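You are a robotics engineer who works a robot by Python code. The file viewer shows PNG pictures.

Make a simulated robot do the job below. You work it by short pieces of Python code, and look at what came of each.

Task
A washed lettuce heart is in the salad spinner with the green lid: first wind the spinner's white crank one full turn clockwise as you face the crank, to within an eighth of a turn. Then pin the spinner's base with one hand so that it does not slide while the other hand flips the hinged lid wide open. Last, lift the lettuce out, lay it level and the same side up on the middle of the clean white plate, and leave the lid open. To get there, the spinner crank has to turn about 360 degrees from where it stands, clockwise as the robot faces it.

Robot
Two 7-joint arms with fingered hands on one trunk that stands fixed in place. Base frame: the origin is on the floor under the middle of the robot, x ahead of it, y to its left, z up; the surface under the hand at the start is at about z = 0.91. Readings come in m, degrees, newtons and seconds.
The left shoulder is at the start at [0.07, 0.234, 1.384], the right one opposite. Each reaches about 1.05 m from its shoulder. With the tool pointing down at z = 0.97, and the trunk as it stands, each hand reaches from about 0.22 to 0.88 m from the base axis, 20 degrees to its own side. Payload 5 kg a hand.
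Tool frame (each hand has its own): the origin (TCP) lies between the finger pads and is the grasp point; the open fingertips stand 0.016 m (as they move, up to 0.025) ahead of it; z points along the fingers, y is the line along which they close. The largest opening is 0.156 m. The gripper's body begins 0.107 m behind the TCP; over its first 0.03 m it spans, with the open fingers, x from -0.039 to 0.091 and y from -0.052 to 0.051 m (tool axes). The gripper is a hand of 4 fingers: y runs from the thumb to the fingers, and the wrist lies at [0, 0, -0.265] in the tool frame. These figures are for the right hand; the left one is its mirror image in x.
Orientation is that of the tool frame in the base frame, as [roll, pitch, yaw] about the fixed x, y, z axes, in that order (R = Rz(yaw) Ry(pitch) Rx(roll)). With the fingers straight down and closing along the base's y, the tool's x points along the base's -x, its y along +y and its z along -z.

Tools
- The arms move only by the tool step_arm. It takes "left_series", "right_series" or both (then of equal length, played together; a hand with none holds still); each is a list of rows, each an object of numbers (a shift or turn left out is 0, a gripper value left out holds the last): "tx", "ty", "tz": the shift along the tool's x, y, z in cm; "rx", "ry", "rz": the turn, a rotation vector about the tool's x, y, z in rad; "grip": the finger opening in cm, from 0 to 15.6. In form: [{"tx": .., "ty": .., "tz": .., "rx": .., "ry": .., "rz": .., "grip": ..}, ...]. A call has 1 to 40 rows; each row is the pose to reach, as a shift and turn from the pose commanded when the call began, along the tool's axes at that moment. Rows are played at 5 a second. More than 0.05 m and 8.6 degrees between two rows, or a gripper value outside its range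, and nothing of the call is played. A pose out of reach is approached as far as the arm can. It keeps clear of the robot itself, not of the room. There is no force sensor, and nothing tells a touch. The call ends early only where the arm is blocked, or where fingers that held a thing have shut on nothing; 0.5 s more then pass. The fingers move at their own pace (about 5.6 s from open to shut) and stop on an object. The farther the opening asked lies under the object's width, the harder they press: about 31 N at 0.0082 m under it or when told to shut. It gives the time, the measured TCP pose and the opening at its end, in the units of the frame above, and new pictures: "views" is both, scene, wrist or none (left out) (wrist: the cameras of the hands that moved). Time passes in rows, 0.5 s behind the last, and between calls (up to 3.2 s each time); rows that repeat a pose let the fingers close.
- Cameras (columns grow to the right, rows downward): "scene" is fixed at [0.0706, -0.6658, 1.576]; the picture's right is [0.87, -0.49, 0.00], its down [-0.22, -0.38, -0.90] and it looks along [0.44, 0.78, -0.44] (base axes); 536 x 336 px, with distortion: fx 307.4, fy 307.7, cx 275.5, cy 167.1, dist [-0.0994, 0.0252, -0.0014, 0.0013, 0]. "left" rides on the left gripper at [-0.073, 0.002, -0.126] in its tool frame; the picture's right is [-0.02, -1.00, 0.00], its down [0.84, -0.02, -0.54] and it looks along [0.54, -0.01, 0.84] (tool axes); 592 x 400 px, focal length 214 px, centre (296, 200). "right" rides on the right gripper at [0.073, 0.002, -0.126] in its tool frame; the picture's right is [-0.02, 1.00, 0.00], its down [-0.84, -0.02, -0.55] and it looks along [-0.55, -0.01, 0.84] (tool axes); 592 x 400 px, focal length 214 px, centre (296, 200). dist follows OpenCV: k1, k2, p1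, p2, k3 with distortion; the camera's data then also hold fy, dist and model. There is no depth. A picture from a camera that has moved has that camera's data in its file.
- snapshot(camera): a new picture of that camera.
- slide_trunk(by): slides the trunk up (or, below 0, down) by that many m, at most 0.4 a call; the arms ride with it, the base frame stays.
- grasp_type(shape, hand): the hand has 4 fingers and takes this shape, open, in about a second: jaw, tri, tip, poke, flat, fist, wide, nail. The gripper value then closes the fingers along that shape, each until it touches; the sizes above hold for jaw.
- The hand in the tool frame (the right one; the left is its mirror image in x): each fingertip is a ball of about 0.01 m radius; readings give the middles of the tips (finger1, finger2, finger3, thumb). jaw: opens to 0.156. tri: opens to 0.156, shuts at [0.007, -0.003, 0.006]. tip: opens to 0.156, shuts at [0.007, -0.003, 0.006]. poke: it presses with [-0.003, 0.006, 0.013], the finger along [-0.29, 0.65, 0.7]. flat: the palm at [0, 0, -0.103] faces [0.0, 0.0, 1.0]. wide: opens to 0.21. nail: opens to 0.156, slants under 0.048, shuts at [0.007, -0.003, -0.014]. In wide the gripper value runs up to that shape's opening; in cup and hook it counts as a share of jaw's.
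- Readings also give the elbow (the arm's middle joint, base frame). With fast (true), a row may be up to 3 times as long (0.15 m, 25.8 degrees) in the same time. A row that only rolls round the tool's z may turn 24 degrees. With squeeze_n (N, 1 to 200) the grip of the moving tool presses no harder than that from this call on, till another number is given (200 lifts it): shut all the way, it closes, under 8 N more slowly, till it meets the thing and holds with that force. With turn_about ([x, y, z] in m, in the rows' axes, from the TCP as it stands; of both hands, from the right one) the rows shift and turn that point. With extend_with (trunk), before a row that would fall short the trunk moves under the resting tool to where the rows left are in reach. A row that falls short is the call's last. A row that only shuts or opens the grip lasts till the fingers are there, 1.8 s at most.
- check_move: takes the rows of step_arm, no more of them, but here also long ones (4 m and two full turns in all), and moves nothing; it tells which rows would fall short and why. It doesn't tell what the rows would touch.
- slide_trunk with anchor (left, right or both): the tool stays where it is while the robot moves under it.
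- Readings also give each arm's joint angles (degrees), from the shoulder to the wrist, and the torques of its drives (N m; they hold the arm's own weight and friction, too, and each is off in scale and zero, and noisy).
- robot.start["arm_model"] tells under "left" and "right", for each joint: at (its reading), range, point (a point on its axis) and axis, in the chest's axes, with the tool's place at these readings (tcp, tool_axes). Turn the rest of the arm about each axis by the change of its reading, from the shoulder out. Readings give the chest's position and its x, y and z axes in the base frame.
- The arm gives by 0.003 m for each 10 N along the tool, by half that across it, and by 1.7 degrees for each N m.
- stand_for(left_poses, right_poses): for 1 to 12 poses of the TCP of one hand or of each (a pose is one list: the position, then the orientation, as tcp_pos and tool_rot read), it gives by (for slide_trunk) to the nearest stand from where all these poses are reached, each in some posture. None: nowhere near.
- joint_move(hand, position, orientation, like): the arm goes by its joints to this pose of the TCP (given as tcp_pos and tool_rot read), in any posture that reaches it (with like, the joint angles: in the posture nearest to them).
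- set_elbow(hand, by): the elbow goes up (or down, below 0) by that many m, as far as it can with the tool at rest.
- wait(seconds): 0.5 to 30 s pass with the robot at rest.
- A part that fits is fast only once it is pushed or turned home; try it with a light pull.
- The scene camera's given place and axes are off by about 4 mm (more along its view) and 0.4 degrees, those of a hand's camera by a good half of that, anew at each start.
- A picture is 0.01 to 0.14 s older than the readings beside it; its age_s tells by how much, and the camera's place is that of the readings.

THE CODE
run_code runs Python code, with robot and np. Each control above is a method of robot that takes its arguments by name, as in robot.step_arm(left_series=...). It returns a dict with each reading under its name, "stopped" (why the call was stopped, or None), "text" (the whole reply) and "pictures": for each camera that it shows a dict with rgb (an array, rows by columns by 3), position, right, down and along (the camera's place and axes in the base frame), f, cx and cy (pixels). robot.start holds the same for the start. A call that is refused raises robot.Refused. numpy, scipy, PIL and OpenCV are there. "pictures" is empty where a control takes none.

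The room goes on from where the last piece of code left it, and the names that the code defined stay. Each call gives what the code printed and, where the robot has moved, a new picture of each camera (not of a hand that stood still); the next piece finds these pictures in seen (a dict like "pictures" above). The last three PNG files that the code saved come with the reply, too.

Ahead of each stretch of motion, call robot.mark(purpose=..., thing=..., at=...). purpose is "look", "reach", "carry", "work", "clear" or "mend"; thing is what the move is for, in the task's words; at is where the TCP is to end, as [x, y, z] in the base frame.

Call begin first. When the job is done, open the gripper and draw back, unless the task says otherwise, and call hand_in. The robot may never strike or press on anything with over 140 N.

Request:
begin()

```text
The code runs in /workdir/runs/start0.
time_s: 0.0
left_tcp_pos: [0.5682, 0.2886, 1.4898]
left_tool_rot: [180.0, 0.0, -179.9]
left_gripper_width: 0.1559
left_shape: jaw
left_fingertips: [[-0.0223, 0.0879, 0.0066], [0.0218, 0.0878, 0.0053], [0.022, -0.0883, 0.0062], [-0.0231, -0.088, 0.0063]]
left_joint angles: [-17.9, 141.1, 31.1, 77.6, -43.2, 101.7, -74.7]
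left_joint torques: [20.35, 8.9, 8.27, -9.75, 1.39, 0.11, 0.05]
left_elbow: [0.1822, 0.4421, 1.6441]
right_tcp_pos: [0.5014, -0.1863, 1.495]
right_tool_rot: [-180.0, 0.0, 179.9]
right_gripper_width: 0.1559
right_shape: jaw
right_fingertips: [[0.0222, 0.0873, 0.0062], [-0.0217, 0.0877, 0.006], [-0.0219, -0.0868, 0.0063], [0.0224, -0.0866, 0.0058]]
right_joint angles: [-10.0, 146.7, 31.3, 90.2, -33.9, 97.4, 116.2]
right_joint torques: [16.34, 6.21, 6.94, -9.75, 1.16, 0.03, -0.03]
right_elbow: [0.1482, -0.4105, 1.678]
trunk travel left (down, up): [-0.769, 0.171]
chest position: [0.0006, 0.0002, 1.3841]
chest axes: [[1.0, -0.0004, -0.0001], [0.0004, 1.0, 0.0], [0.0001, 0.0, 1.0]]
at 0 s; pictures: scene, right, left
```

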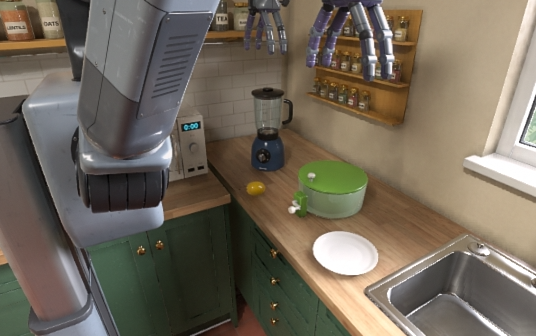

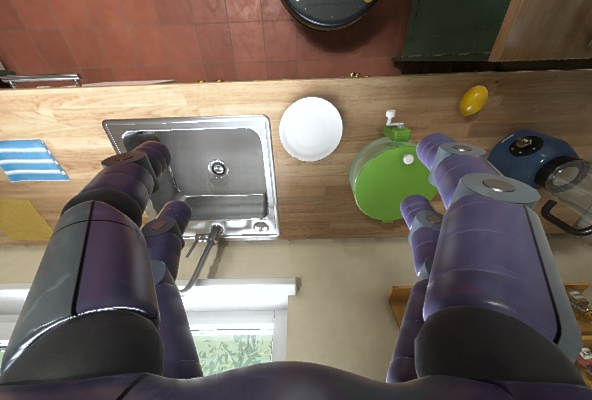

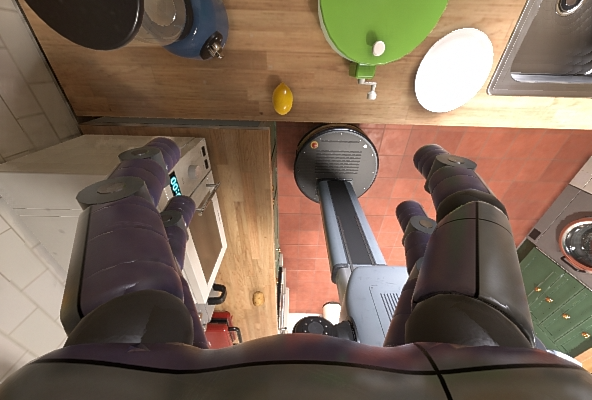

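```python
import numpy as np, cv2, json
from PIL import Image
S=robot.start
print(S.keys())
print(json.dumps(S['arm_model'],default=lambda o:o.tolist()))
P=S['pictures']
for k,v in P.items():
    print(k,{a:(b if a!='rgb' else b.shape) for a,b in v.items()})
def crop(pic,box,s,name):
    im=Image.fromarray(pic['rgb']).crop(box)
    im=im.resize((im.width*s,im.height*s),Image.LANCZOS); im.save(name)
crop(P['scene'],(270,140,400,290),7,'a.png')
crop(P['right'],(270,85,450,235),6,'b.png')
crop(P['left'],(300,0,510,125),6,'c.png')
```

```text
dict_keys(['stopped', 'text', 'time_s', 'left_tcp_pos', 'left_tool_rot', 'left_gripper_width', 'left_shape', 'left_fingertips', 'left_joint angles', 'left_joint torques', 'left_elbow', 'right_tcp_pos', 'right_tool_rot', 'right_gripper_width', 'right_shape', 'right_fingertips', 'right_joint angles', 'right_joint torques', 'right_elbow', 'trunk travel left (down, up)', 'chest position', 'chest axes', 'pictures', 'arm_model'])
{"left": {"at": [-17.94, 141.11, 31.11, 77.65, -43.22, 101.66, -74.67], "range": [[-66.0, 170.0], [-23.0, 147.0], [-147.0, 147.0], [2.0, 144.0], [-164.0, 164.0], [-115.0, 115.0], [-172.0, 172.0]], "point": [[0.0698, 0.157, 0.0001], [0.0698, 0.2336, 0.0001], [0.0951, 0.2998, 0.0782], [0.184, 0.441, 0.2618], [0.313, 0.429, 0.3126], [0.5665, 0.2892, 0.3708], [0.5666, 0.2892, 0.3158]], "axis": [[0.0, -1.0, 0.0], [0.9514, 0.0, -0.3078], [-0.2396, -0.6279, -0.7405], [0.3262, 0.6664, -0.6705], [-0.9445, 0.2586, -0.2025], [0.264, 0.9645, 0.0001], [-0.0005, 0.0, 1.0]], "slides": [false, false, false, false, false, false, false], "tcp": [0.5666, 0.2892, 0.1062], "tool_axes": [[-1.0, -0.0003, -0.0005], [-0.0003, 1.0, 0.0], [0.0005, 0.0, -1.0]]}, "right": {"at": [-10.0, 146.68, 31.3, 90.21, -33.87, 97.39, 116.18], "range": [[-66.0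, 170.0], [-23.0, 147.0], [-147.0, 147.0], [2.0, 144.0], [-164.0, 164.0], [-115.0, 115.0], [-172.0, 172.0]], "point": [[0.0698, -0.157, 0.0001], [0.0698, -0.2336, 0.0001], [0.0851, -0.2915, 0.0868], [0.15, -0.4124, 0.2936], [0.2753, -0.3714, 0.3382], [0.5014, -0.1852, 0.3754], [0.5014, -0.1852, 0.3204]], "axis": [[0.0, -1.0, 0.0], [-0.9848, 0.0, 0.1735], [0.145, -0.5494, 0.8229], [-0.4301, 0.714, 0.5525], [0.8905, 0.4361, 0.1297], [-0.4398, 0.8981, -0.0002], [0.001, 0.0003, -1.0]], "slides": [false, false, false, false, false, false, false], "tcp": [0.5016, -0.1851, 0.1108], "tool_axes": [[-1.0, 0.0016, -0.001], [0.0016, 1.0, 0.0003], [0.001, 0.0003, -1.0]]}}
scene {'position': array([ 0.0706, -0.6658,  1.576 ]), 'right': array([ 0.8701, -0.4928,  0.    ]), 'down': array([-0.2166, -0.3824, -0.8983]), 'along': array([ 0.4427,  0.7816, -0.4395]), 'f': 307.4, 'cx': 275.5, 'cy': 167.1, 'fy': 307.7, 'dist': array([-0.0994,  0.0252, -0.0014,  0.0013,  0.    ]), 'model': 'radial', 'age_s': 0.072, 'rgb': (336, 536, 3)}
right {'position': array([ 0.4298, -0.1839,  1.6208]), 'right': array([ 0.0267,  0.9997, -0.0012]), 'down': array([ 0.8377, -0.0217,  0.5458]), 'along': array([ 0.5455, -0.0155, -0.838 ]), 'f': 214.5, 'cx': 296.0, 'cy': 200.0, 'age_s': 0.055, 'rgb': (400, 592, 3)}
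left {'position': array([0.64  , 0.2917, 1.6143]), 'right': array([ 0.0244, -0.9997, -0.0014]), 'down': array([-0.8385, -0.0212,  0.5445]), 'along': array([-0.5444, -0.0121, -0.8388]), 'f': 214.5, 'cx': 296.0, 'cy': 200.0, 'age_s': 0.051, 'rgb': (400, 592, 3)}
at 0 s; pictures: a.png, b.png, c.png
```

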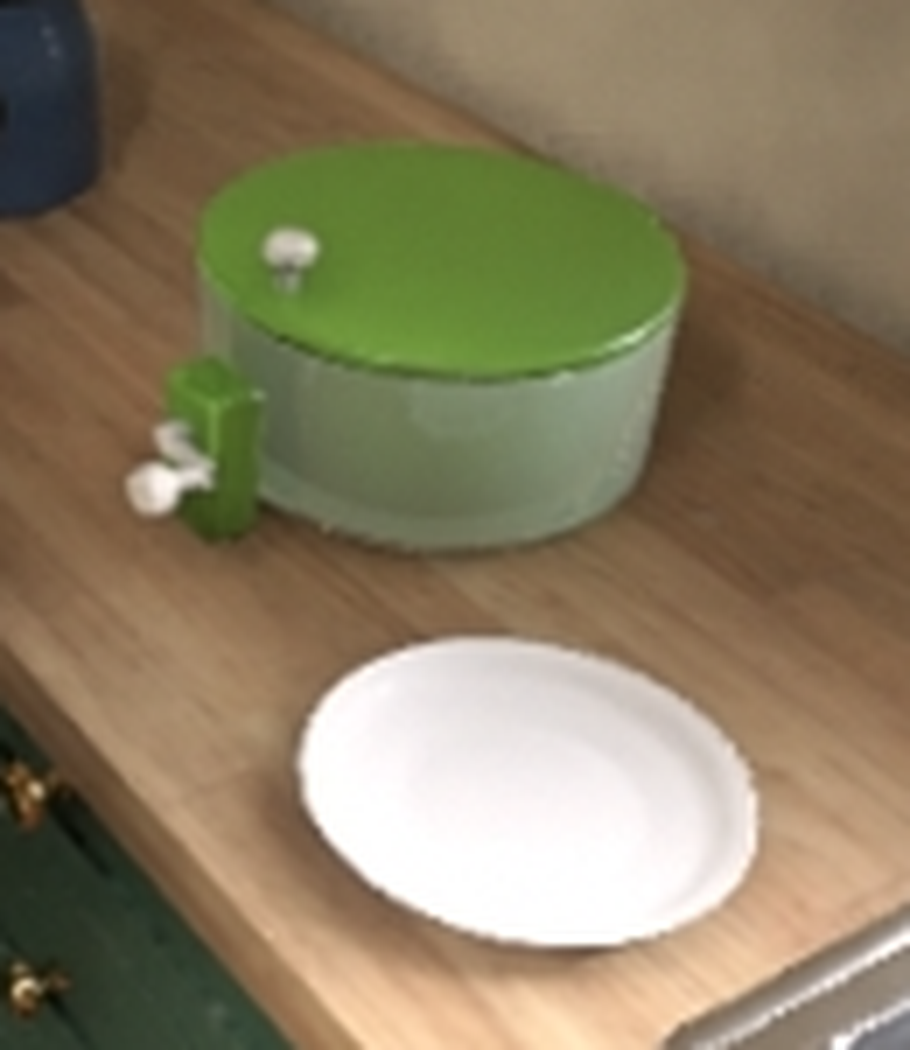

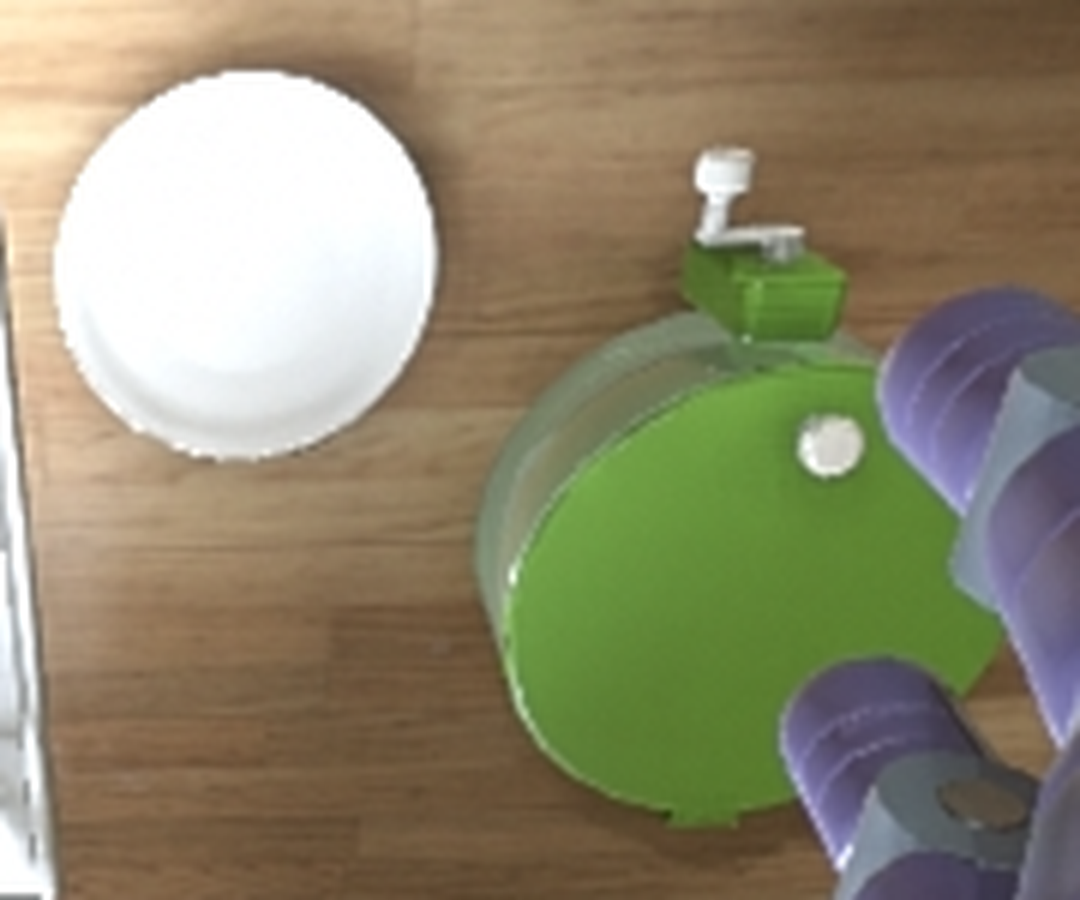

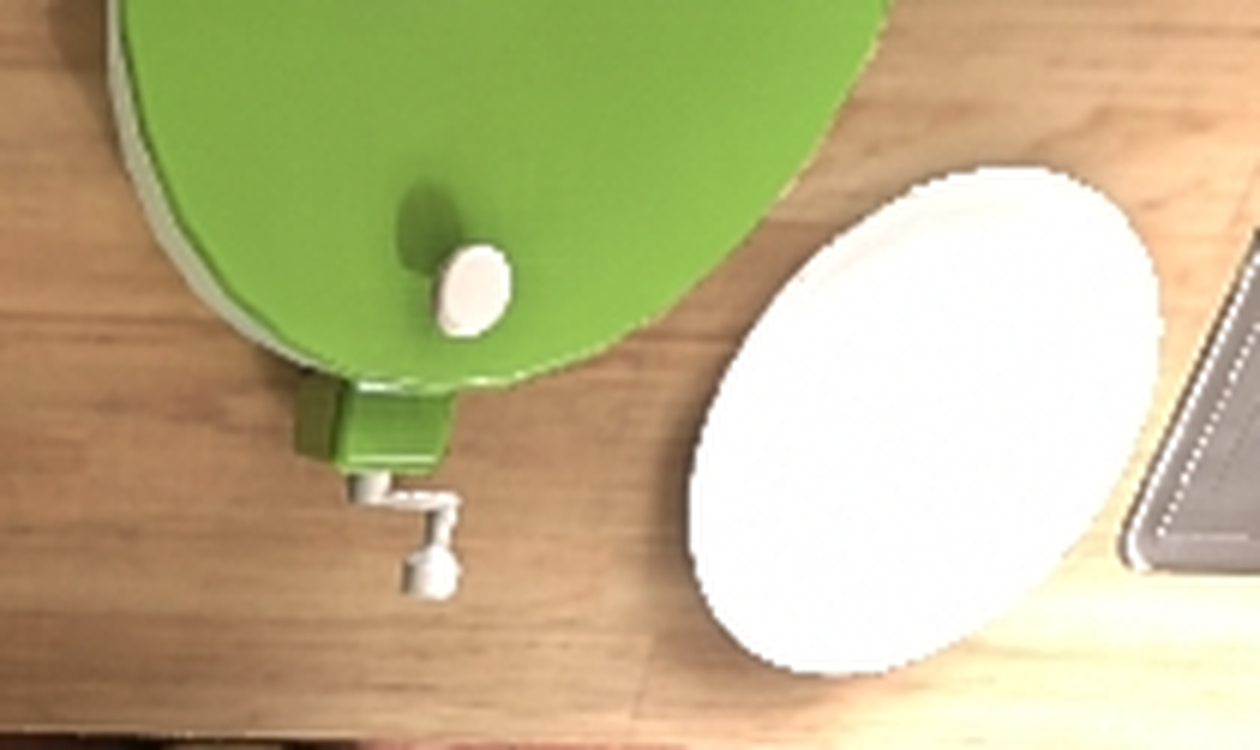

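```python
from scipy.spatial.transform import Rotation as Rot
from scipy.optimize import least_squares
def ray(pic,u,v):
    if 'dist' in pic:
        K=np.array([[pic['f'],0,pic['cx']],[0,pic['fy'],pic['cy']],[0,0,1]])
        x,y=cv2.undistortPoints(np.array([[[u,v]]],float),K,np.array(pic['dist'],float))[0,0]
    else:
        x,y=(u-pic['cx'])/pic['f'],(v-pic['cy'])/pic['f']
    d=x*np.array(pic['right'])+y*np.array(pic['down'])+np.array(pic['along'])
    return np.array(pic['position']),d/np.linalg.norm(d)
def proj(pic,p):
    p=np.atleast_2d(p)-np.array(pic['position'])
    z=p@np.array(pic['along']);x=p@np.array(pic['right'])/z;y=p@np.array(pic['down'])/z
    if 'dist' in pic:
        k1,k2,p1,p2,k3=pic['dist'];r2=x*x+y*y
        f=1+k1*r2+k2*r2*r2+k3*r2**3
        x,y=x*f+2*p1*x*y+p2*(r2+2*x*x),y*f+p1*(r2+2*y*y)+2*p2*x*y
    return np.stack([x*pic['f']+pic['cx'],y*pic.get('fy',pic['f'])+pic['cy']],1)
def tri(obs):
    A=np.zeros((3,3));b=np.zeros(3)
    for pic,u,v in obs:
        o,d=ray(pic,u,v);M=np.eye(3)-np.outer(d,d);A+=M;b+=M@o
    p=np.linalg.solve(A,b)
    return p,[np.round(proj(pic,p)[0]-[u,v],1) for pic,u,v in obs]
def onz(pic,u,v,z):
    o,d=ray(pic,u,v);return o+d*(z-o[2])/d[2]
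def gcrop(pic,box,s,name,step=5,pts=None,ret=False):
    im=Image.fromarray(pic['rgb']).crop(box)
    im=np.array(im.resize((im.width*s,im.height*s),Image.BICUBIC))
    for u in range(box[0],box[2]):
        if u%step==0:
            x=int((u-box[0]+.5)*s);cv2.line(im,(x,0),(x,8),(255,255,0),1);cv2.putText(im,str(u),(x-12,20),0,.4,(255,255,0),1)
    for v in range(box[1],box[3]):
        if v%step==0:
            y=int((v-box[1]+.5)*s);cv2.line(im,(0,y),(8,y),(255,255,0),1);cv2.putText(im,str(v),(10,y+4),0,.4,(255,255,0),1)
    if pts is not None:
        for (u,v) in proj(pic,pts):
            cv2.circle(im,(int((u-box[0]+.5)*s),int((v-box[1]+.5)*s)),2,(255,0,0),-1)
    if ret: return im
    Image.fromarray(im).save(name)
gcrop(P['scene'],(280,165,330,225),16,'a.png')
gcrop(P['right'],(370,102,430,170),14,'b.png')
gcrop(P['left'],(340,33,400,105),14,'c.png')
```

```text
at 0 s; pictures: a.png, b.png, c.png
```

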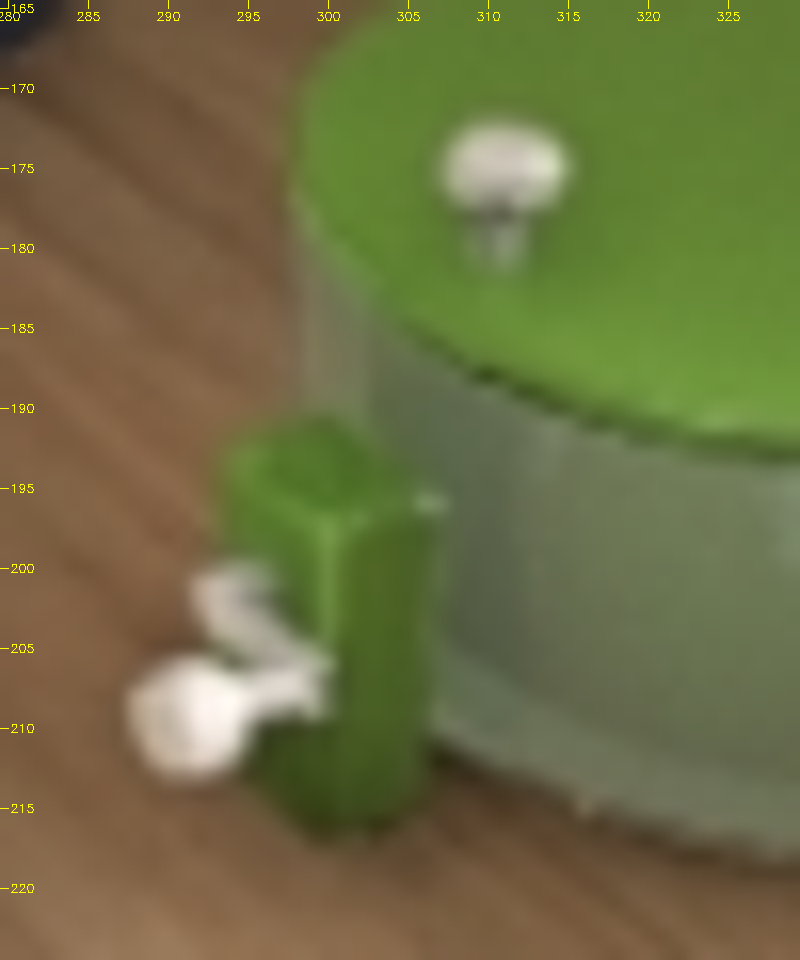

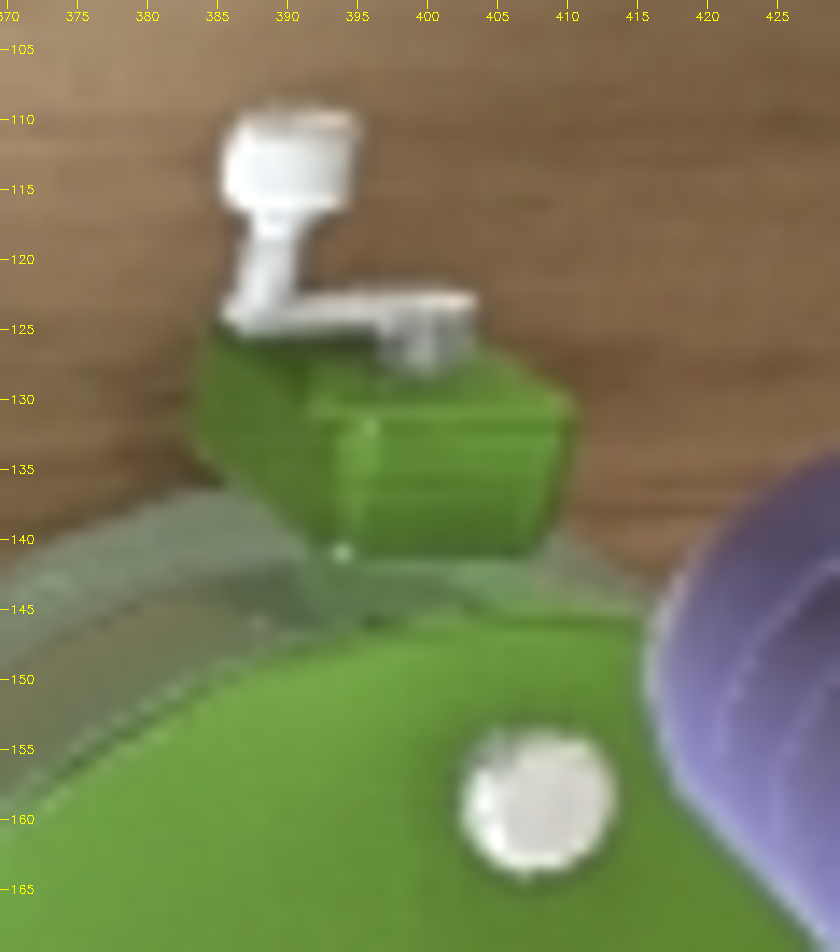

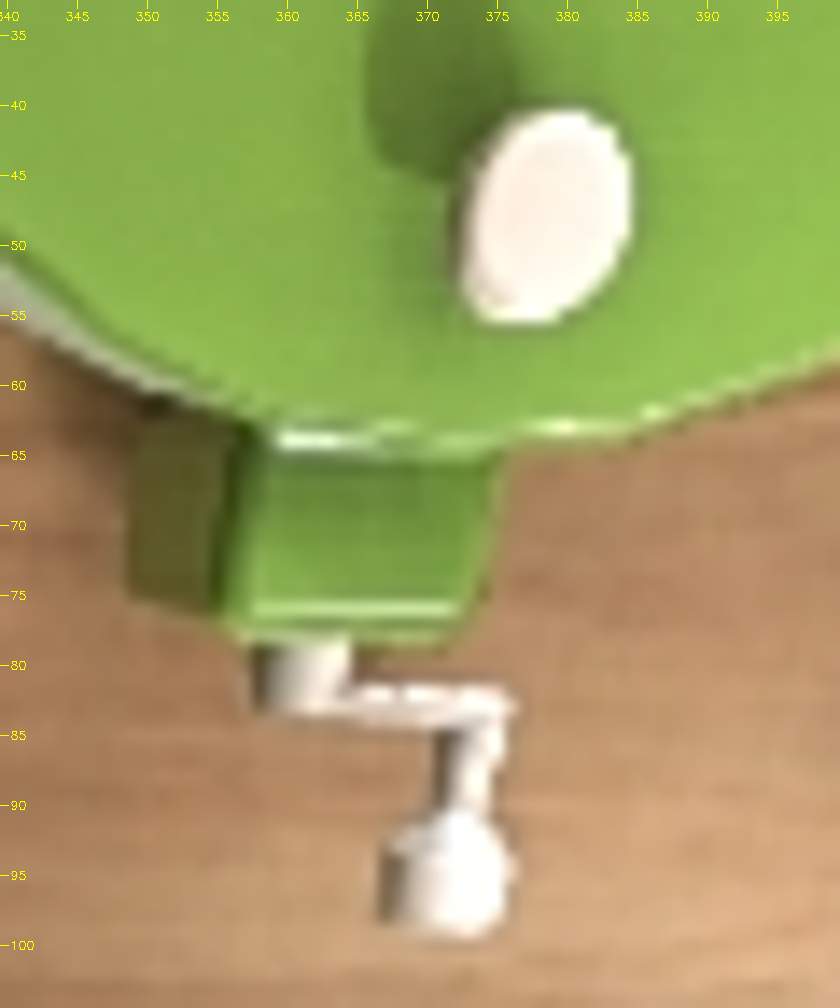

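```python
np.set_printoptions(precision=4,suppress=True)
sc,ri,le=P['scene'],P['right'],P['left']
for n,o in dict(
 lidknob=[(sc,311,175),(ri,407.9,158.7),(le,378.2,48)],
 crankknob=[(sc,291.4,209.3),(ri,390,113.2),(le,371.3,95)],
 hub=[(sc,293.2,202),(ri,400.2,123.5),(le,361,82.5)],
 elbow=[(sc,298.7,207),(ri,387.6,124),(le,373.4,83)],
 boxtop=[(sc,299.7,194.3),(ri,401.7,136.3),(le,365.5,70.5)],
).items():
    print(n,*tri(o)); print('   LR',*tri(o[1:]))
# edge points
def edgepts(pic,mask,box):
    m=np.zeros_like(mask,np.uint8);m[box[1]:box[3],box[0]:box[2]]=mask[box[1]:box[3],box[0]:box[2]]
    cs,_=cv2.findContours(m,cv2.RETR_EXTERNAL,cv2.CHAIN_APPROX_NONE)
    return max(cs,key=cv2.contourArea)[:,0,:]
def fitcirc(obs,x0):
    def res(x):
        r=[]
        for pic,pts in obs:
            for u,v in pts:
                p=onz(pic,u,v,x[2]);r.append(np.hypot(*(p[:2]-x[:2]))-x[3])
        return r
    s=least_squares(res,x0,loss='soft_l1',f_scale=.002);return s.x,np.std(s.fun)
def wm(pic):
    h=cv2.cvtColor(pic['rgb'],cv2.COLOR_RGB2HSV);return (h[...,1]<35)&(h[...,2]>170)
obs=[(sc,edgepts(sc,wm(sc),(308,226,382,279))),(ri,edgepts(ri,wm(ri),(277,92,348,166))),(le,edgepts(le,wm(le),(410,20,496,115)))]
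print('plate',fitcirc(obs,[.55,-.1,.93,.1]))
def c2p(pts,box,s): return [(box[0]+x/s-.5,box[1]+y/s-.5) for x,y in pts]
obs=[(sc,c2p([(198,245),(230,188),(300,153),(400,141),(500,150),(600,184),(665,228),(688,272),(650,330),(560,368),(450,375),(340,358),(250,315)],(270,140),7)),
(ri,c2p([(508,620),(525,545),(570,475),(640,420),(720,382),(800,365),(870,368),(1000,630),(965,690),(790,802),(640,805),(570,768),(522,700)],(270,85),6)),
(le,c2p([(122,10),(135,120),(180,230),(250,315),(330,368),(420,388),(520,378),(640,330),(740,250),(820,150),(885,20)],(300,0),6))]
print('lid',fitcirc(obs,[.7,.15,1.03,.12]))
print('hinge',onz(ri,270+703/6-.5,85+820/6-.5,1.02))
# counter edge
for pic,pts in ((ri,[(300,77),(400,74.5),(200,80)]),(le,[(300,121),(400,124),(500,127)]),(sc,[(300,273),(350,334),(250,215)])):
    print([onz(pic,u,v,.91) for u,v in pts])
print('wall',onz(ri,330,238,.91),onz(sc,400,197,.91))
print('lemon',tri([(sc,256,188),(ri,473.5,100),(le,283,98)]))
```

```text
lidknob [0.6651 0.1204 1.0643] [array([0.7, 0.5]), array([1.2, 0.1]), array([0.1, 0.9])]
   LR [0.6667 0.1196 1.0594] [array([-0.,  0.]), array([-0. ,  0.1])]
crankknob [0.5643 0.0855 0.97  ] [array([1.1, 0.8]), array([1.5, 0.1]), array([0. , 1.1])]
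   LR [0.5657 0.084  0.9625] [array([-0.1,  0.1]), array([-0.1,  0.1])]
hub [0.5935 0.1201 0.9722] [array([1. , 0.6]), array([1.3, 0.2]), array([-0.1,  1.2])]
   LR [0.5951 0.1189 0.9655] [array([-0.1,  0.2]), array([-0.1,  0.3])]
elbow [0.594  0.0854 0.9698] [array([0.9, 0.8]), array([ 1.7, -0. ]), array([0.4, 0.7])]
   LR [0.5955 0.084  0.9616] [array([ 0.1, -0.2]), array([ 0.1, -0.2])]
boxtop [0.622  0.121  0.9968] [array([1.2, 0.4]), array([ 1.2, -0.4]), array([-0.2,  0.9])]
   LR [0.6241 0.1196 0.9928] [array([ 0.1, -0.1]), array([ 0. , -0.1])]
plate (array([ 0.6176, -0.1424,  0.9343,  0.0997]), np.float64(0.013950589140765461))
lid (array([0.7655, 0.1205, 1.0402, 0.1312]), np.float64(0.0032975009818657012))
hinge [0.9194 0.1261 1.02  ]
[array([ 0.4703, -0.1743,  0.91  ]), array([0.4717, 0.1119, 0.91  ]), array([ 0.4702, -0.4643,  0.91  ])]
[array([0.4807, 0.2762, 0.91  ]), array([ 0.4794, -0.0421,  0.91  ]), array([ 0.478 , -0.3647,  0.91  ])]
[array([ 0.4574, -0.1276,  0.91  ]), array([ 0.4504, -0.3536,  0.91  ]), array([0.4569, 0.2103, 0.91  ])]
wall [ 1.099  -0.0505  0.91  ] [1.0527 0.016  0.91  ]
lemon (array([0.5441, 0.329 , 0.9401]), [array([0.5, 0.5]), array([-0.1,  1.5]), array([-0.5,  2.1])])
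at 0 s; pictures: none, as the robot has not moved
```

```python
print('box foot',onz(sc,300.5,217,.91),onz(le,348.5,75,.91),onz(ri,384,125,.91))
print('blender knob',tri([(sc,262,157),(ri,521,143),(le,215,48)]))
print('blender top',tri([(sc,267,92),(le,88,5)]))
def onx(pic,u,v,x):
    o,d=ray(pic,u,v);return o+d*(x-o[0])/d[0]
print('rack',tri([(sc,392,126),(ri,391,287)]),onx(sc,403,123,1.08),onx(sc,422,11,1.08))
print('microwave',onz(sc,208,174,.91),tri([(sc,200,112),(le,205,138)]))
robot.mark(purpose='reach',thing="spinner's white crank",at=[0.565,0.084,0.965])
r=robot.grasp_type(shape='tip',hand='right');print(r['text'])
```

```text
box foot [0.6146 0.1064 0.91  ] [0.6097 0.1428 0.91  ] [0.6118 0.0939 0.91  ]
blender knob (array([0.6562, 0.4855, 0.9924]), [array([1. , 0.8]), array([1.7, 0.7]), array([0.1, 2.3])])
blender top (array([0.6945, 0.5275, 1.2849]), [array([-1.8, -0.5]), array([ 2.1, -7.5])])
rack (array([1.0394, 0.1037, 1.1974]), [array([ 0.9, -0.5]), array([ 0.6, -1.2])]) [1.08   0.0894 1.2055] [1.08   0.0878 1.6125]
microwave [0.4264 0.6114 0.91  ] (array([0.4497, 0.495 , 1.2117]), [array([15.6,  5.9]), array([-10.3,  30.7])])
time_s: 0.9
left_tcp_pos: [0.568, 0.2889, 1.4898]
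left_tool_rot: [180.0, 0.0, -179.9]
left_gripper_width: 0.1559
left_shape: jaw
left_fingertips: [[-0.0223, 0.0879, 0.0066], [0.0218, 0.0878, 0.0053], [0.022, -0.0883, 0.0062], [-0.0231, -0.088, 0.0063]]
left_joint angles: [-17.9, 141.1, 31.1, 77.6, -43.2, 101.7, -74.7]
left_joint torques: [20.29, 8.88, 8.25, -9.77, 1.41, 0.1, 0.03]
left_elbow: [0.1822, 0.4421, 1.6441]
right_tcp_pos: [0.5015, -0.186, 1.495]
right_tool_rot: [-180.0, 0.0, 179.9]
right_gripper_width: 0.1559
right_shape: tip
right_fingertips: [[0.0222, 0.0873, 0.0062], [-0.0217, 0.0877, 0.006], [-0.0219, -0.0868, 0.0063], [0.0224, -0.0866, 0.0058]]
right_joint angles: [-10.0, 146.7, 31.3, 90.2, -33.9, 97.4, 116.2]
right_joint torques: [16.86, 6.53, 6.59, -9.94, 1.18, 0.02, -0.04]
right_elbow: [0.1482, -0.4105, 1.678]
trunk travel left (down, up): [-0.769, 0.171]
chest position: [0.0006, 0.0002, 1.3841]
chest axes: [[1.0, 0.0001, -0.0001], [-0.0001, 1.0, 0.0], [0.0001, 0.0, 1.0]]
at 1 s; pictures: scene
```

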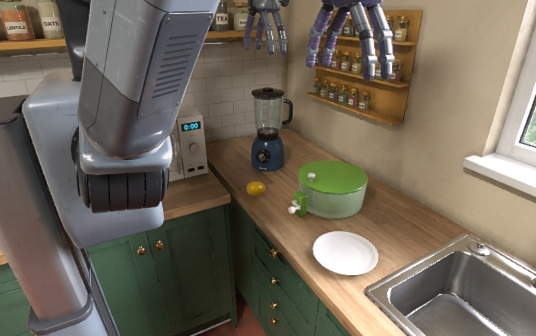

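```python
def Rm(rpy): return Rot.from_euler('xyz',rpy,degrees=True).as_matrix()
def rpy(R): return Rot.from_matrix(R).as_euler('xyz',degrees=True)
def ori(phi,psi=0,roll=0):
    f,p=np.radians([phi,psi])
    z=np.array([np.cos(f)*np.cos(p),np.cos(f)*np.sin(p),-np.sin(f)]);y=np.array([-np.sin(p),np.cos(p),0])
    return np.stack([np.cross(y,z),y,z],1)@Rot.from_euler('z',roll,degrees=True).as_matrix()
cmd={h:(np.array(r[h+'_tcp_pos']),Rm(r[h+'_tool_rot'])) for h in('left','right')}
def rows(h,poses):
    p0,R0=cmd[h];out=[]
    for q in poses:
        t=R0.T@(np.array(q[0])-p0)*100;w=Rot.from_matrix(R0.T@q[1]).as_rotvec()
        d=dict(zip(['tx','ty','tz','rx','ry','rz'],map(float,[*t,*w])))
        if len(q)>2 and q[2] is not None:d['grip']=float(q[2])
        out.append(d)
    return out
def ease(n):
    t=np.arange(1,n+1)/n;return .5*t+.5*(3*t*t-2*t**3)
def seg(a,b,n,grip=None,via=None,lin=False):
    w=Rot.from_matrix(a[1].T@b[1]).as_rotvec();out=[]
    pa,pb=np.array(a[0],float),np.array(b[0],float)
    for s in (np.arange(1,n+1)/n if lin else ease(n)):
        p=pa+(pb-pa)*s if via is None else (1-s)**2*pa+2*s*(1-s)*np.array(via)+s*s*pb
        out.append((p,a[1]@Rot.from_rotvec(w*s).as_matrix(),grip))
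    return out
def show(r,hs=('left','right')):
    print('t',r['time_s'],'stopped',r['stopped'],'chest z',r['chest position'][2])
    for h in hs:
        print(h,r[h+'_tcp_pos'],r[h+'_tool_rot'],'w',r[h+'_gripper_width'],'err mm',np.round((np.array(r[h+'_tcp_pos'])-cmd[h][0])*1000,1))
        print('  tips',r[h+'_fingertips']);print('  q',r[h+'_joint angles'],'tau',r[h+'_joint torques'],'elbow',r[h+'_elbow'])
def tips(r,h): return np.array(r[h+'_tcp_pos'])+np.array(r[h+'_fingertips'])@Rm(r[h+'_tool_rot']).T
def play(left=None,right=None,check=False,**kw):
    a={}
    if left:a['left_series']=rows('left',left)
    if right:a['right_series']=rows('right',right)
    if check:
        c=robot.check_move(**a);print(c['text']);return c
    r=robot.step_arm(**a,**kw)
    for h,s in(('left',left),('right',right)):
        if s: cmd[h]=(np.array(s[-1][0],float),s[-1][1]) if not r['stopped'] else (np.array(r[h+'_tcp_pos']),Rm(r[h+'_tool_rot']))
    show(r);return r
RR=ori(60);knob=np.array([.565,.0845,.965])
Rpre=(knob-RR[:,2]*.085-RR@np.array([.007,-.003,0]),RR)
RL=ori(55,-45);Lpre=(np.array([.69,.20,1.14]),RL)
sR=seg(cmd['right'],Rpre,18,grip=5.0);sL=seg(cmd['left'],Lpre,18,grip=3.0)
print(Rpre[0]);c=play(sL,sR,check=True)
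```

```text
[0.5286 0.0875 1.0421]
right hand would fall short: row 13, 14, 15, 16, 17, 18 (row 13: joint 1, 2, 7 at its end (1 is at the shoulder); short by 0.024 m and 1.0 degrees; another posture of the arm reaches the last pose; with extend_with the robot looks for a place from which the rows are in reach)
left fingertips at the last pose, as now bent (base frame): [[0.766, 0.247, 1.148], [0.741, 0.273, 1.122], [0.616, 0.148, 1.122], [0.642, 0.123, 1.148]]
right fingertips at the last pose, as now bent (base frame): [[0.513, 0.175, 1.025], [0.551, 0.175, 1.047], [0.551, 0.001, 1.047], [0.513, 0.001, 1.025]]
at 1 s; pictures: scene
```

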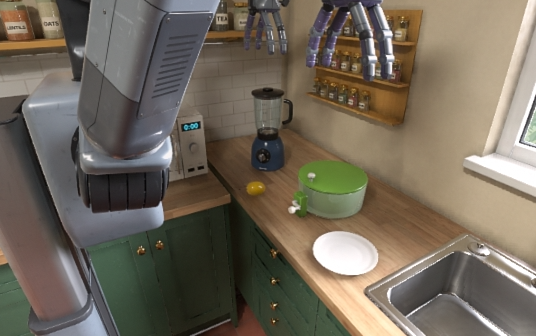

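```python
AM=S['arm_model']
def fk(h,q,cz=1.3841):
    m=AM[h];R=np.eye(3);t=np.zeros(3);pts=[]
    for i in range(7):
        a=np.array(m['axis'][i]);a=a/np.linalg.norm(a);p=np.array(m['point'][i])
        pts.append(R@p+t+[0,0,cz])
        Ri=Rot.from_rotvec(a*np.radians(q[i]-m['at'][i])).as_matrix()
        t=t+R@(p-Ri@p);R=R@Ri
    return R@np.array(m['tcp'])+t+[0,0,cz],R@np.array(m['tool_axes']).T,np.array(pts)
def ik(h,p,R,q0,cz=1.3841,w=1e-5):
    rg=np.array(AM[h]['range'])
    def res(q):
        a,b,_=fk(h,q,cz);return np.r_[a-p,.3*Rot.from_matrix(b.T@R).as_rotvec(),w*(q-q0)]
    s=least_squares(res,np.clip(q0,rg[:,0]+.1,rg[:,1]-.1),bounds=(rg[:,0],rg[:,1]),max_nfev=60)
    return s.x,np.linalg.norm(s.fun[:6])
def sols(h,p,R,cz=1.3841,n=40):
    rg=np.array(AM[h]['range']);rng=np.random.default_rng(0);o=[]
    for i in range(n):
        q,e=ik(h,p,R,rng.uniform(rg[:,0],rg[:,1]),cz)
        if e<1e-3:o.append((min((q-rg[:,0]).min(),(rg[:,1]-q).min()),q))
    o.sort(key=lambda a:-a[0])
    for m,q in o:print(round(m),np.round(q),np.round(fk(h,q,cz)[2][3],2))
sols('right',*Rpre)
```

```text
21 [  76.   24. -101.  123.   41.  -90.   13.] [ 0.39 -0.34  1.29]
20 [ 105.   16. -122.  124.   56.  -71.   28.] [ 0.41 -0.3   1.46]
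10 [  39.   16.  -74.  119.   14. -105.  -12.] [ 0.29 -0.3   1.12]
9 [  15.    0.  -57.  114.  -13. -106.  -37.] [ 0.18 -0.21  1.05]
8 [  47.   19.  -62.  113. -156.  102.  157.] [ 0.33 -0.32  1.16]
7 [ -0. -16. -48. 111. -32. -99. -55.] [ 0.09 -0.12  1.05]
7 [ 119.    5. -125.  107. -102.   57. -165.] [ 0.39 -0.24  1.54]
7 [ 119.    6. -125.  107. -102.   57. -165.] [ 0.39 -0.24  1.54]
7 [ 140.  -14. -140.  107.  -80.   33. -164.] [ 0.31 -0.13  1.62]
5 [ 112.   10. -119.  107. -108.   64. -167.] [ 0.4  -0.27  1.5 ]
3 [ 108.   13. -116.  107. -111.   67. -169.] [ 0.41 -0.28  1.48]
0 [ 10.  -4. -37. 119. 164. 104. 120.] [ 0.15 -0.19  1.04]
0 [  68.   23.  -81.  110. -139.   93.  172.] [ 0.38 -0.34  1.26]
0 [  38.   16.  -55.  114. -164.  105.  150.] [ 0.3  -0.3   1.12]
0 [ 100.   17. -109.  108. -117.   74. -172.] [ 0.41 -0.31  1.43]
0 [  38.   16.  -55.  114. -164.  105.  150.] [ 0.3  -0.3   1.12]
at 1 s; pictures: none, as the robot has not moved
```

```python
from scipy.optimize import minimize
def best(h,p,R,q0,cz=1.3841):
    rg=np.array(AM[h]['range']);q,e=ik(h,p,R,np.array(q0,float),cz)
    def c(x):
        a,b,_=fk(h,x[:7]*57.3,cz);return np.r_[a-p,.3*Rot.from_matrix(b.T@R).as_rotvec()]
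    s=minimize(lambda x:-x[7],np.r_[q/57.3,0],constraints=[dict(type='eq',fun=c),dict(type='ineq',fun=lambda x:np.r_[x[:7]-rg[:,0]/57.3-x[7],rg[:,1]/57.3-x[:7]-x[7]])],method='SLSQP',options=dict(maxiter=60))
    return round(s.x[7]*57.3),np.round(s.x[:7]*57.3),np.round(fk(h,s.x[:7]*57.3,cz)[2][3],2)
for cz in (1.25,1.384,1.53):
  for phi,psi in((45,0),(60,0),(70,0),(80,0),(70,10)):
    print(cz,phi,psi,*best('right',np.array([.565,.155,.965]),ori(phi,psi),[50,30,-60,100,-130,90,150],cz))
```

```text
1.25 45 0 4 [  63.   11.  -75.  107. -160.  100.  168.] [ 0.39 -0.27  1.1 ]
1.25 60 0 12 [  60.    8.  -66.   99. -148.  103.  160.] [ 0.38 -0.26  1.09]
1.25 70 0 13 [  65.    8.  -67.   91. -135.  102.  159.] [ 0.4  -0.25  1.12]
1.25 80 0 15 [  71.    7.  -70.   83. -121.  100.  157.] [ 0.41 -0.25  1.15]
1.25 70 10 20 [  70.   12.  -72.   93. -128.   95.  152.] [ 0.4  -0.27  1.14]
1.384 45 0 -3 [  57.   11.  -85.   99. -167.   89.  175.] [ 0.37 -0.27  1.2 ]
1.384 60 0 9 [  53.   10.  -74.   94. -155.   90.  163.] [ 0.36 -0.27  1.18]
1.384 70 0 16 [  52.    8.  -68.   88. -148.   93.  156.] [ 0.35 -0.25  1.18]
1.384 80 0 20 [  54.    6.  -66.   80. -138.   95.  152.] [ 0.36 -0.24  1.19]
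1.384 70 10 23 [  56.   11.  -72.   89. -141.   87.  149.] [ 0.37 -0.27  1.2 ]
1.53 45 0 -11 [  51.    7.  -94.   83. -175.   76.  183.] [ 0.34 -0.24  1.31]
1.53 60 0 4 [  49.    8.  -84.   79. -160.   75.  168.] [ 0.34 -0.25  1.3 ]
1.53 70 0 14 [  48.    6.  -78.   74. -150.   76.  158.] [ 0.34 -0.24  1.3 ]
1.53 80 0 22 [  48.    3.  -73.   66. -142.   79.  150.] [ 0.34 -0.22  1.3 ]
1.53 70 10 20 [  53.    9.  -84.   75. -144.   71.  152.] [ 0.35 -0.25  1.32]
at 1 s; pictures: none, as the robot has not moved
```

```python
RR=ori(70,3)
Rpre=(knob-RR[:,2]*.075-RR@np.array([.007,-.003,0]),RR)
for via in (None,[.52,-.15,1.15],[.53,.05,1.35]):
    sR=seg(cmd['right'],Rpre,18,grip=5.0,via=via)
    print(Rpre[0]);c=play(sL,sR,check=True)
```

```text
[0.5458 0.0865 1.0379]
right hand would fall short: row 13, 14, 15, 16, 17, 18 (row 13: joint 1, 2 at its end (1 is at the shoulder); short by 0.033 m and 1.0 degrees; another posture of the arm reaches the last pose; with extend_with the robot looks for a place from which the rows are in reach)
left fingertips at the last pose, as now bent (base frame): [[0.766, 0.247, 1.148], [0.741, 0.273, 1.122], [0.616, 0.148, 1.122], [0.642, 0.123, 1.148]]
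right fingertips at the last pose, as now bent (base frame): [[0.523, 0.173, 1.024], [0.565, 0.176, 1.039], [0.574, 0.002, 1.039], [0.532, 0.0, 1.024]]
[0.5458 0.0865 1.0379]
right hand would fall short: row 14, 15, 16, 17, 18 (row 14: joint 1, 2 at its end (1 is at the shoulder); short by 0.028 m and 1.0 degrees; another posture of the arm reaches the last pose; with extend_with the robot looks for a place from which the rows are in reach)
left fingertips at the last pose, as now bent (base frame): [[0.766, 0.247, 1.148], [0.741, 0.273, 1.122], [0.616, 0.148, 1.122], [0.642, 0.123, 1.148]]
right fingertips at the last pose, as now bent (base frame): [[0.523, 0.173, 1.024], [0.565, 0.176, 1.039], [0.574, 0.002, 1.039], [0.532, 0.0, 1.024]]
[0.5458 0.0865 1.0379]
right hand would fall short: row 10, 11, 12, 13, 14, 15, 16, 17, 18 (row 10: joint 1, 2 at its end (1 is at the shoulder); short by 0.025 m and 1.0 degrees; another posture of the arm reaches the last pose; with extend_with the robot looks for a place from which the rows are in reach)
left fingertips at the last pose, as now bent (base frame): [[0.766, 0.247, 1.148], [0.741, 0.273, 1.122], [0.616, 0.148, 1.122], [0.642, 0.123, 1.148]]
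right fingertips at the last pose, as now bent (base frame): [[0.523, 0.173, 1.024], [0.565, 0.176, 1.039], [0.574, 0.002, 1.039], [0.532, 0.0, 1.024]]
at 1 s; pictures: scene
```

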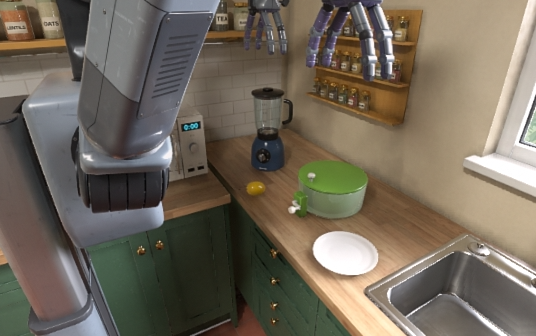

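```python
q0=np.array(r['right_joint angles'])
for seed in ([55,20,-66,95,-140,90,150],[76,24,-101,110,41,-90,13],[50,30,-60,100,30,-100,-20]):
    m,q,e=best('right',*Rpre,seed);print(m,q,e)
    for s in np.linspace(0,1,9):
        p,R,pts=fk('right',q0+(q-q0)*s);print('   ',np.round(p,2),np.round(R[:,2],2),np.round(pts[3],2))
for n,p,R in (('pre',*Lpre),('edge',[.66,.21,1.028],ori(45,-45)),('mid',[.70,.2,1.15],ori(15,-35)),('end',[.95,.19,1.24],ori(10,-10)),('let',[.765,.12,.96],ori(90)),('plate',[.617,-.142,.96],ori(90))):
    print(n)
    for seed in (r['left_joint angles'],[50,40,60,90,140,80,100],[50,40,60,90,-40,-80,-80],[50,40,-60,90,-140,80,-100]):
        print('   ',*best('left',np.array(p),R,seed))
```

```text
17 [  56.   20.  -66.  103. -138.   98.  155.] [ 0.36 -0.33  1.21]
    [ 0.5  -0.19  1.49] [ 0. -0. -1.] [ 0.15 -0.41  1.68]
    [ 0.51 -0.34  1.46] [ 0.06  0.03 -1.  ] [ 0.11 -0.49  1.62]
    [ 0.5  -0.45  1.38] [ 0.06  0.07 -1.  ] [ 0.08 -0.55  1.54]
    [ 0.5  -0.48  1.26] [ 0.01  0.13 -0.99] [ 0.09 -0.58  1.44]
    [ 0.51 -0.44  1.14] [-0.05  0.16 -0.99] [ 0.12 -0.58  1.35]
    [ 0.54 -0.35  1.06] [-0.08  0.15 -0.99] [ 0.17 -0.55  1.27]
    [ 0.56 -0.21  1.01] [-0.04  0.09 -1.  ] [ 0.24 -0.5   1.22]
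    [ 0.56 -0.06  1.01] [ 0.1   0.03 -0.99] [ 0.31 -0.42  1.2 ]
    [0.54 0.09 1.04] [ 0.34  0.02 -0.94] [ 0.36 -0.33  1.2 ]
27 [ 74.  24. -94. 117.  52. -88.   2.] [ 0.39 -0.35  1.29]
    [ 0.5  -0.19  1.49] [ 0. -0. -1.] [ 0.15 -0.41  1.68]
    [ 0.57 -0.24  1.53] [ 0.32  0.47 -0.82] [ 0.1  -0.49  1.62]
    [ 0.64 -0.31  1.56] [ 0.62  0.67 -0.4 ] [ 0.07 -0.55  1.54]
    [ 0.71 -0.4   1.54] [ 0.82  0.56 -0.04] [ 0.08 -0.58  1.45]
    [ 0.78 -0.42  1.45] [0.94 0.35 0.05] [ 0.12 -0.58  1.36]
    [ 0.83 -0.33  1.31] [ 0.95  0.27 -0.15] [ 0.18 -0.56  1.29]
    [ 0.81 -0.15  1.19] [ 0.82  0.33 -0.47] [ 0.26 -0.5   1.26]
    [0.7  0.02 1.1 ] [ 0.55  0.31 -0.78] [ 0.33 -0.43  1.26]
    [0.55 0.09 1.04] [ 0.34  0.02 -0.94] [ 0.39 -0.35  1.29]
27 [ 74.  24. -94. 117.  52. -88.   2.] [ 0.39 -0.35  1.29]
    [ 0.5  -0.19  1.49] [ 0. -0. -1.] [ 0.15 -0.41  1.68]
    [ 0.57 -0.24  1.53] [ 0.32  0.47 -0.82] [ 0.1  -0.49  1.62]
    [ 0.64 -0.31  1.56] [ 0.62  0.67 -0.4 ] [ 0.07 -0.55  1.54]
    [ 0.71 -0.4   1.54] [ 0.82  0.56 -0.04] [ 0.08 -0.58  1.45]
    [ 0.78 -0.42  1.45] [0.94 0.35 0.05] [ 0.12 -0.58  1.36]
    [ 0.83 -0.33  1.31] [ 0.95  0.27 -0.15] [ 0.18 -0.56  1.29]
    [ 0.81 -0.15  1.19] [ 0.82  0.33 -0.47] [ 0.26 -0.5   1.26]
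    [0.7  0.02 1.1 ] [ 0.55  0.31 -0.78] [ 0.33 -0.43  1.26]
    [0.55 0.09 1.04] [ 0.34  0.02 -0.94] [ 0.39 -0.35  1.29]
pre
    21 [ -45.  126.   25.  100.  -46.   31. -124.] [0.24 0.51 1.52]
    -13 [ 43. -36.  46. 111. 160. 112. 185.] [0.29 0.04 1.18]
    1 [  34.  -22.   16.  107.   -0. -114.   38.] [0.28 0.11 1.13]
    47 [  63.   65.  -62.   97.  -90.   61. -108.] [0.23 0.54 1.32]
edge
    9 [ -57.  118.   20.  108.  -20.    8. -163.] [0.23 0.54 1.45]
    -15 [ 30. -38.  54. 111. 179. 102. 177.] [0.23 0.04 1.14]
    27 [  6.   7.   4. 117.  38. -88.  54.] [0.14 0.28 1.04]
    43 [  28.   68.  -43.  101.  -90.   41. -121.] [0.16 0.55 1.26]
mid
    22 [-44. 125.  10. 108. -88. -28. -78.] [0.24 0.52 1.51]
    -7 [121. -30. 154. 122. 153.  90. 125.] [0.35 0.07 1.52]
    1 [125. -22. 146. 111. -41. -84. -45.] [0.36 0.12 1.55]
    36 [  -0.   51.   -8.  108.  -90.   26. -131.] [0.1  0.5  1.16]
end
    0 [ -66.  147.   32.   78.  -27.  -27. -113.] [0.36 0.41 1.48]
    -12 [120. -27. 159.  83. 176.  42. 125.] [0.36 0.08 1.51]
    47 [ 41.  24. -34.  83.   4. -32. 125.] [0.3  0.36 1.15]
    13 [  42.   25.  -20.   77. -151.   31.  -85.] [0.31 0.37 1.16]
let
    -19 [-85. 166.  45.  46. -53.  64. -69.] [0.42 0.3  1.39]
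    -72 [ 82. -40.  99.  66.  90.  74. 244.] [0.36 0.03 1.34]
    13 [  46.  -10.  -12.   55.    2. -102.  106.] [0.34 0.17 1.17]
    41 [  84.   19. -106.   44.  -81.   74.  -66.] [0.41 0.32 1.34]
plate
    -31 [-97. 178.  76.  58. -88.  75. -34.] [0.42 0.22 1.34]
    -91 [ 79. -72.  97.  79.  90.  72. 263.] [ 0.21 -0.09  1.35]
    16 [ 53.  -0. -68.  76.  49. -99. 156.] [0.36 0.2  1.18]
    27 [  73.    4.  -87.   58. -105.   83.  -35.] [0.41 0.22 1.29]
at 1 s; pictures: none, as the robot has not moved
```

```python
Rpre=(knob-RR[:,2]*.125-RR@np.array([.007,-.003,0]),RR)
m,q,e=best('right',*Rpre,[55,20,-66,95,-140,90,150]);print(m,q,e,Rpre[0])
def jmove(h,pose,like):
    r=robot.joint_move(hand=h,position=[float(x) for x in pose[0]],orientation=[float(x) for x in rpy(pose[1])],like=[float(x) for x in like])
    cmd[h]=(np.array(pose[0],float),pose[1]);show(r);return r
robot.mark(purpose='reach',thing="spinner's white crank",at=[float(x) for x in Rpre[0]])
r=jmove('right',Rpre,q)
```

```text
13 [  62.   21.  -67.  106. -132.  102.  159.] [ 0.38 -0.33  1.24] [0.5287 0.0856 1.0849]
Traceback (most recent call last):
  File "code10", line 8, in <module>
    r=jmove('right',Rpre,q)
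  File "code10", line 5, in jmove
    r=robot.joint_move(hand=h,position=[float(x) for x in pose[0]],orientation=[float(x) for x in rpy(pose[1])],like=[float(x) for x in like])
Refused: it found no way there; nothing moved
at 1 s; pictures: scene
```

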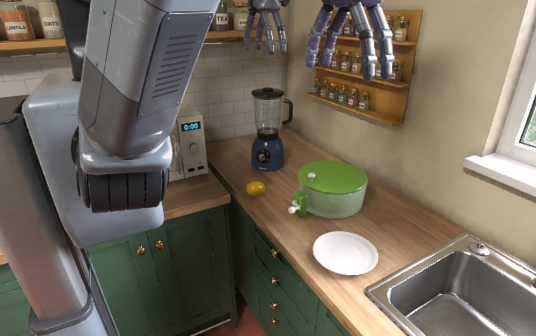

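```python
Rpre=(knob-RR[:,2]*.08-RR@np.array([.007,-.003,0]),RR)
def short(c): return ' | '.join(l for l in c['text'].split('\n') if 'fingertips' not in l)[:230]
for via in ([.5,-.4,1.2],[.5,-.6,1.2],[.5,-.8,1.15],[.65,-.5,1.2],[.4,-.6,1.1],[.5,-.7,1.4],[.75,-.3,1.2]):
    sR=seg(cmd['right'],Rpre,30,grip=5.0,via=via)
    print(via,short(robot.check_move(right_series=rows('right',sR))))
print(c.keys())
# self-motion at start pose
for h in('right','left'):
    q=np.array(r[h+'_joint angles'])
    print(h,best(h,*cmd[h],q))
```

```text
[0.5, -0.4, 1.2] right hand would fall short: row 26, 27, 28, 29, 30 (row 26: joint 1, 2 at its end (1 is at the shoulder); short by 0.023 m and 0.0 degrees; another posture of the arm reaches the last pose; with extend_with the robot looks for a 
[0.5, -0.6, 1.2] right hand would fall short: row 27, 28, 29, 30 (row 27: joint 1, 2 at its end (1 is at the shoulder); short by 0.025 m and 0.0 degrees; another posture of the arm reaches the last pose; with extend_with the robot looks for a plac
[0.5, -0.8, 1.15] every row is in reach
[0.65, -0.5, 1.2] right hand would fall short: row 26, 27, 28, 29, 30 (row 26: joint 1, 2 at its end (1 is at the shoulder); short by 0.015 m and 0.0 degrees; another posture of the arm reaches the last pose; with extend_with the robot looks for a 
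[0.4, -0.6, 1.1] every row is in reach
[0.5, -0.7, 1.4] right hand would fall short: row 27, 28, 29, 30 (row 27: joint 1, 2 at its end (1 is at the shoulder); short by 0.005 m and 0.0 degrees; another posture of the arm reaches the last pose; with extend_with the robot looks for a plac
[0.75, -0.3, 1.2] right hand would fall short: row 24, 25, 26, 27, 28, 29, 30 (row 24: joint 1, 2 at its end (1 is at the shoulder); short by 0.017 m and 0.0 degrees; another posture of the arm reaches the last pose; with extend_with the robot look
dict_keys(['stopped', 'text', 'right hand would fall short', 'left fingertips at the last pose, as now bent (base frame)', 'right fingertips at the last pose, as now bent (base frame)', 'pictures'])
right (10, array([-24., 137.,  52.,  88., -47., 105., 125.]), array([ 0.2 , -0.45,  1.63]))
left (10, array([-23., 137.,  41.,  77., -49., 105., -71.]), array([0.2 , 0.46, 1.62]))
at 1 s; pictures: scene
```

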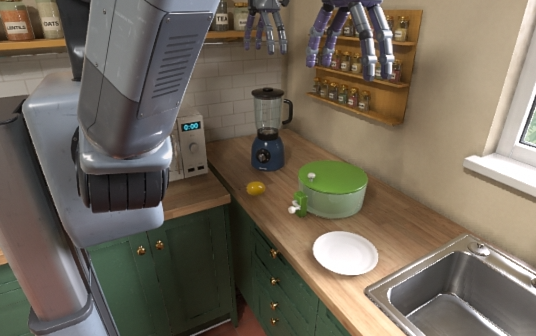

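```python
hub=np.array([.565,.1195,.967]);off=RR@np.array([.007,-.003,0])
circ=[(hub+.035*np.array([0,-np.cos(a),-np.sin(a)])-off,RR) for a in np.linspace(0,2*np.pi,9)]
for via in ([.4,-.6,1.1],[.4,-.5,1.1],[.4,-.4,1.1],[.45,-.55,1.05],[.35,-.45,1.1],[.35,-.3,1.1]):
    sR=seg(cmd['right'],Rpre,24,grip=5.0,via=via)+circ+[([.622,.12,.98],ori(60,15))]
    print(via,short(robot.check_move(right_series=rows('right',sR))))
later=[([.66,.21,1.028],ori(45,-45)),([.70,.2,1.15],ori(15,-35)),([.82,.19,1.24],ori(15,-30)),([.95,.19,1.24],ori(15,-25)),([.765,.12,1.15],ori(70)),([.765,.12,.96],ori(90)),([.765,.12,1.15],ori(90)),([.617,-.142,.96],ori(90))]
for via in (None,[.5,.35,1.2],[.45,.4,1.15],[.45,.5,1.2],[.4,.35,1.15]):
    sL=seg(cmd['left'],Lpre,24,grip=3.0,via=via)+later
    print(via,short(robot.check_move(left_series=rows('left',sL))))
```

```text
[0.4, -0.6, 1.1] every row is in reach
[0.4, -0.5, 1.1] right hand would fall short: row 21, 22, 23, 24, 25, 26, 27, 28, 29, 30, 31, 32, 33, 34 (row 21: joint 1, 2 at its end (1 is at the shoulder); short by 0.019 m and 0.0 degrees; another posture of the arm reaches the last pose; wit
[0.4, -0.4, 1.1] right hand would fall short: row 21, 22, 23, 24, 25, 26, 27, 28, 29, 30, 31, 32, 33, 34 (row 21: joint 1, 2 at its end (1 is at the shoulder); short by 0.034 m and 1.0 degrees; another posture of the arm reaches the last pose; wit
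[0.45, -0.55, 1.05] right hand would fall short: row 21, 22, 23, 24, 25, 26, 27, 28, 29, 30, 31, 32, 33, 34 (row 21: joint 1, 2 at its end (1 is at the shoulder); short by 0.018 m and 0.0 degrees; another posture of the arm reaches the last pose; wit
[0.35, -0.45, 1.1] right hand would fall short: row 21, 22, 23, 24, 25, 26, 27, 28, 29, 30, 31, 32, 33, 34 (row 21: joint 1, 2, 7 at its end (1 is at the shoulder); short by 0.025 m and 1.0 degrees; another posture of the arm reaches the last pose; 
[0.35, -0.3, 1.1] right hand would fall short: row 20, 21, 22, 23, 24, 25, 26, 27, 28, 29, 30, 31, 32, 33, 34 (row 20: joint 1, 2, 7 at its end (1 is at the shoulder); short by 0.019 m and 1.0 degrees; another posture of the arm reaches the last po
None left hand would fall short: row 26, 27, 28, 29, 30, 31, 32 (row 26: joint 1, 7 at its end (1 is at the shoulder); short by 0.074 m and 19.0 degrees; another posture of the arm reaches the last pose; with extend_with the robot look
[0.5, 0.35, 1.2] left hand would fall short: row 26, 27, 28, 29, 30, 31, 32 (row 26: joint 1, 7 at its end (1 is at the shoulder); short by 0.074 m and 19.0 degrees; another posture of the arm reaches the last pose; with extend_with the robot look
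[0.45, 0.4, 1.15] left hand would fall short: row 26, 27, 28, 29, 30, 31, 32 (row 26: joint 1, 7 at its end (1 is at the shoulder); short by 0.074 m and 19.0 degrees; another posture of the arm reaches the last pose; with extend_with the robot look
[0.45, 0.5, 1.2] every row is in reach
[0.4, 0.35, 1.15] left hand would fall short: row 26, 27, 28, 29, 30, 31, 32 (row 26: joint 1, 7 at its end (1 is at the shoulder); short by 0.074 m and 19.0 degrees; another posture of the arm reaches the last pose; with extend_with the robot look
at 1 s; pictures: scene
```

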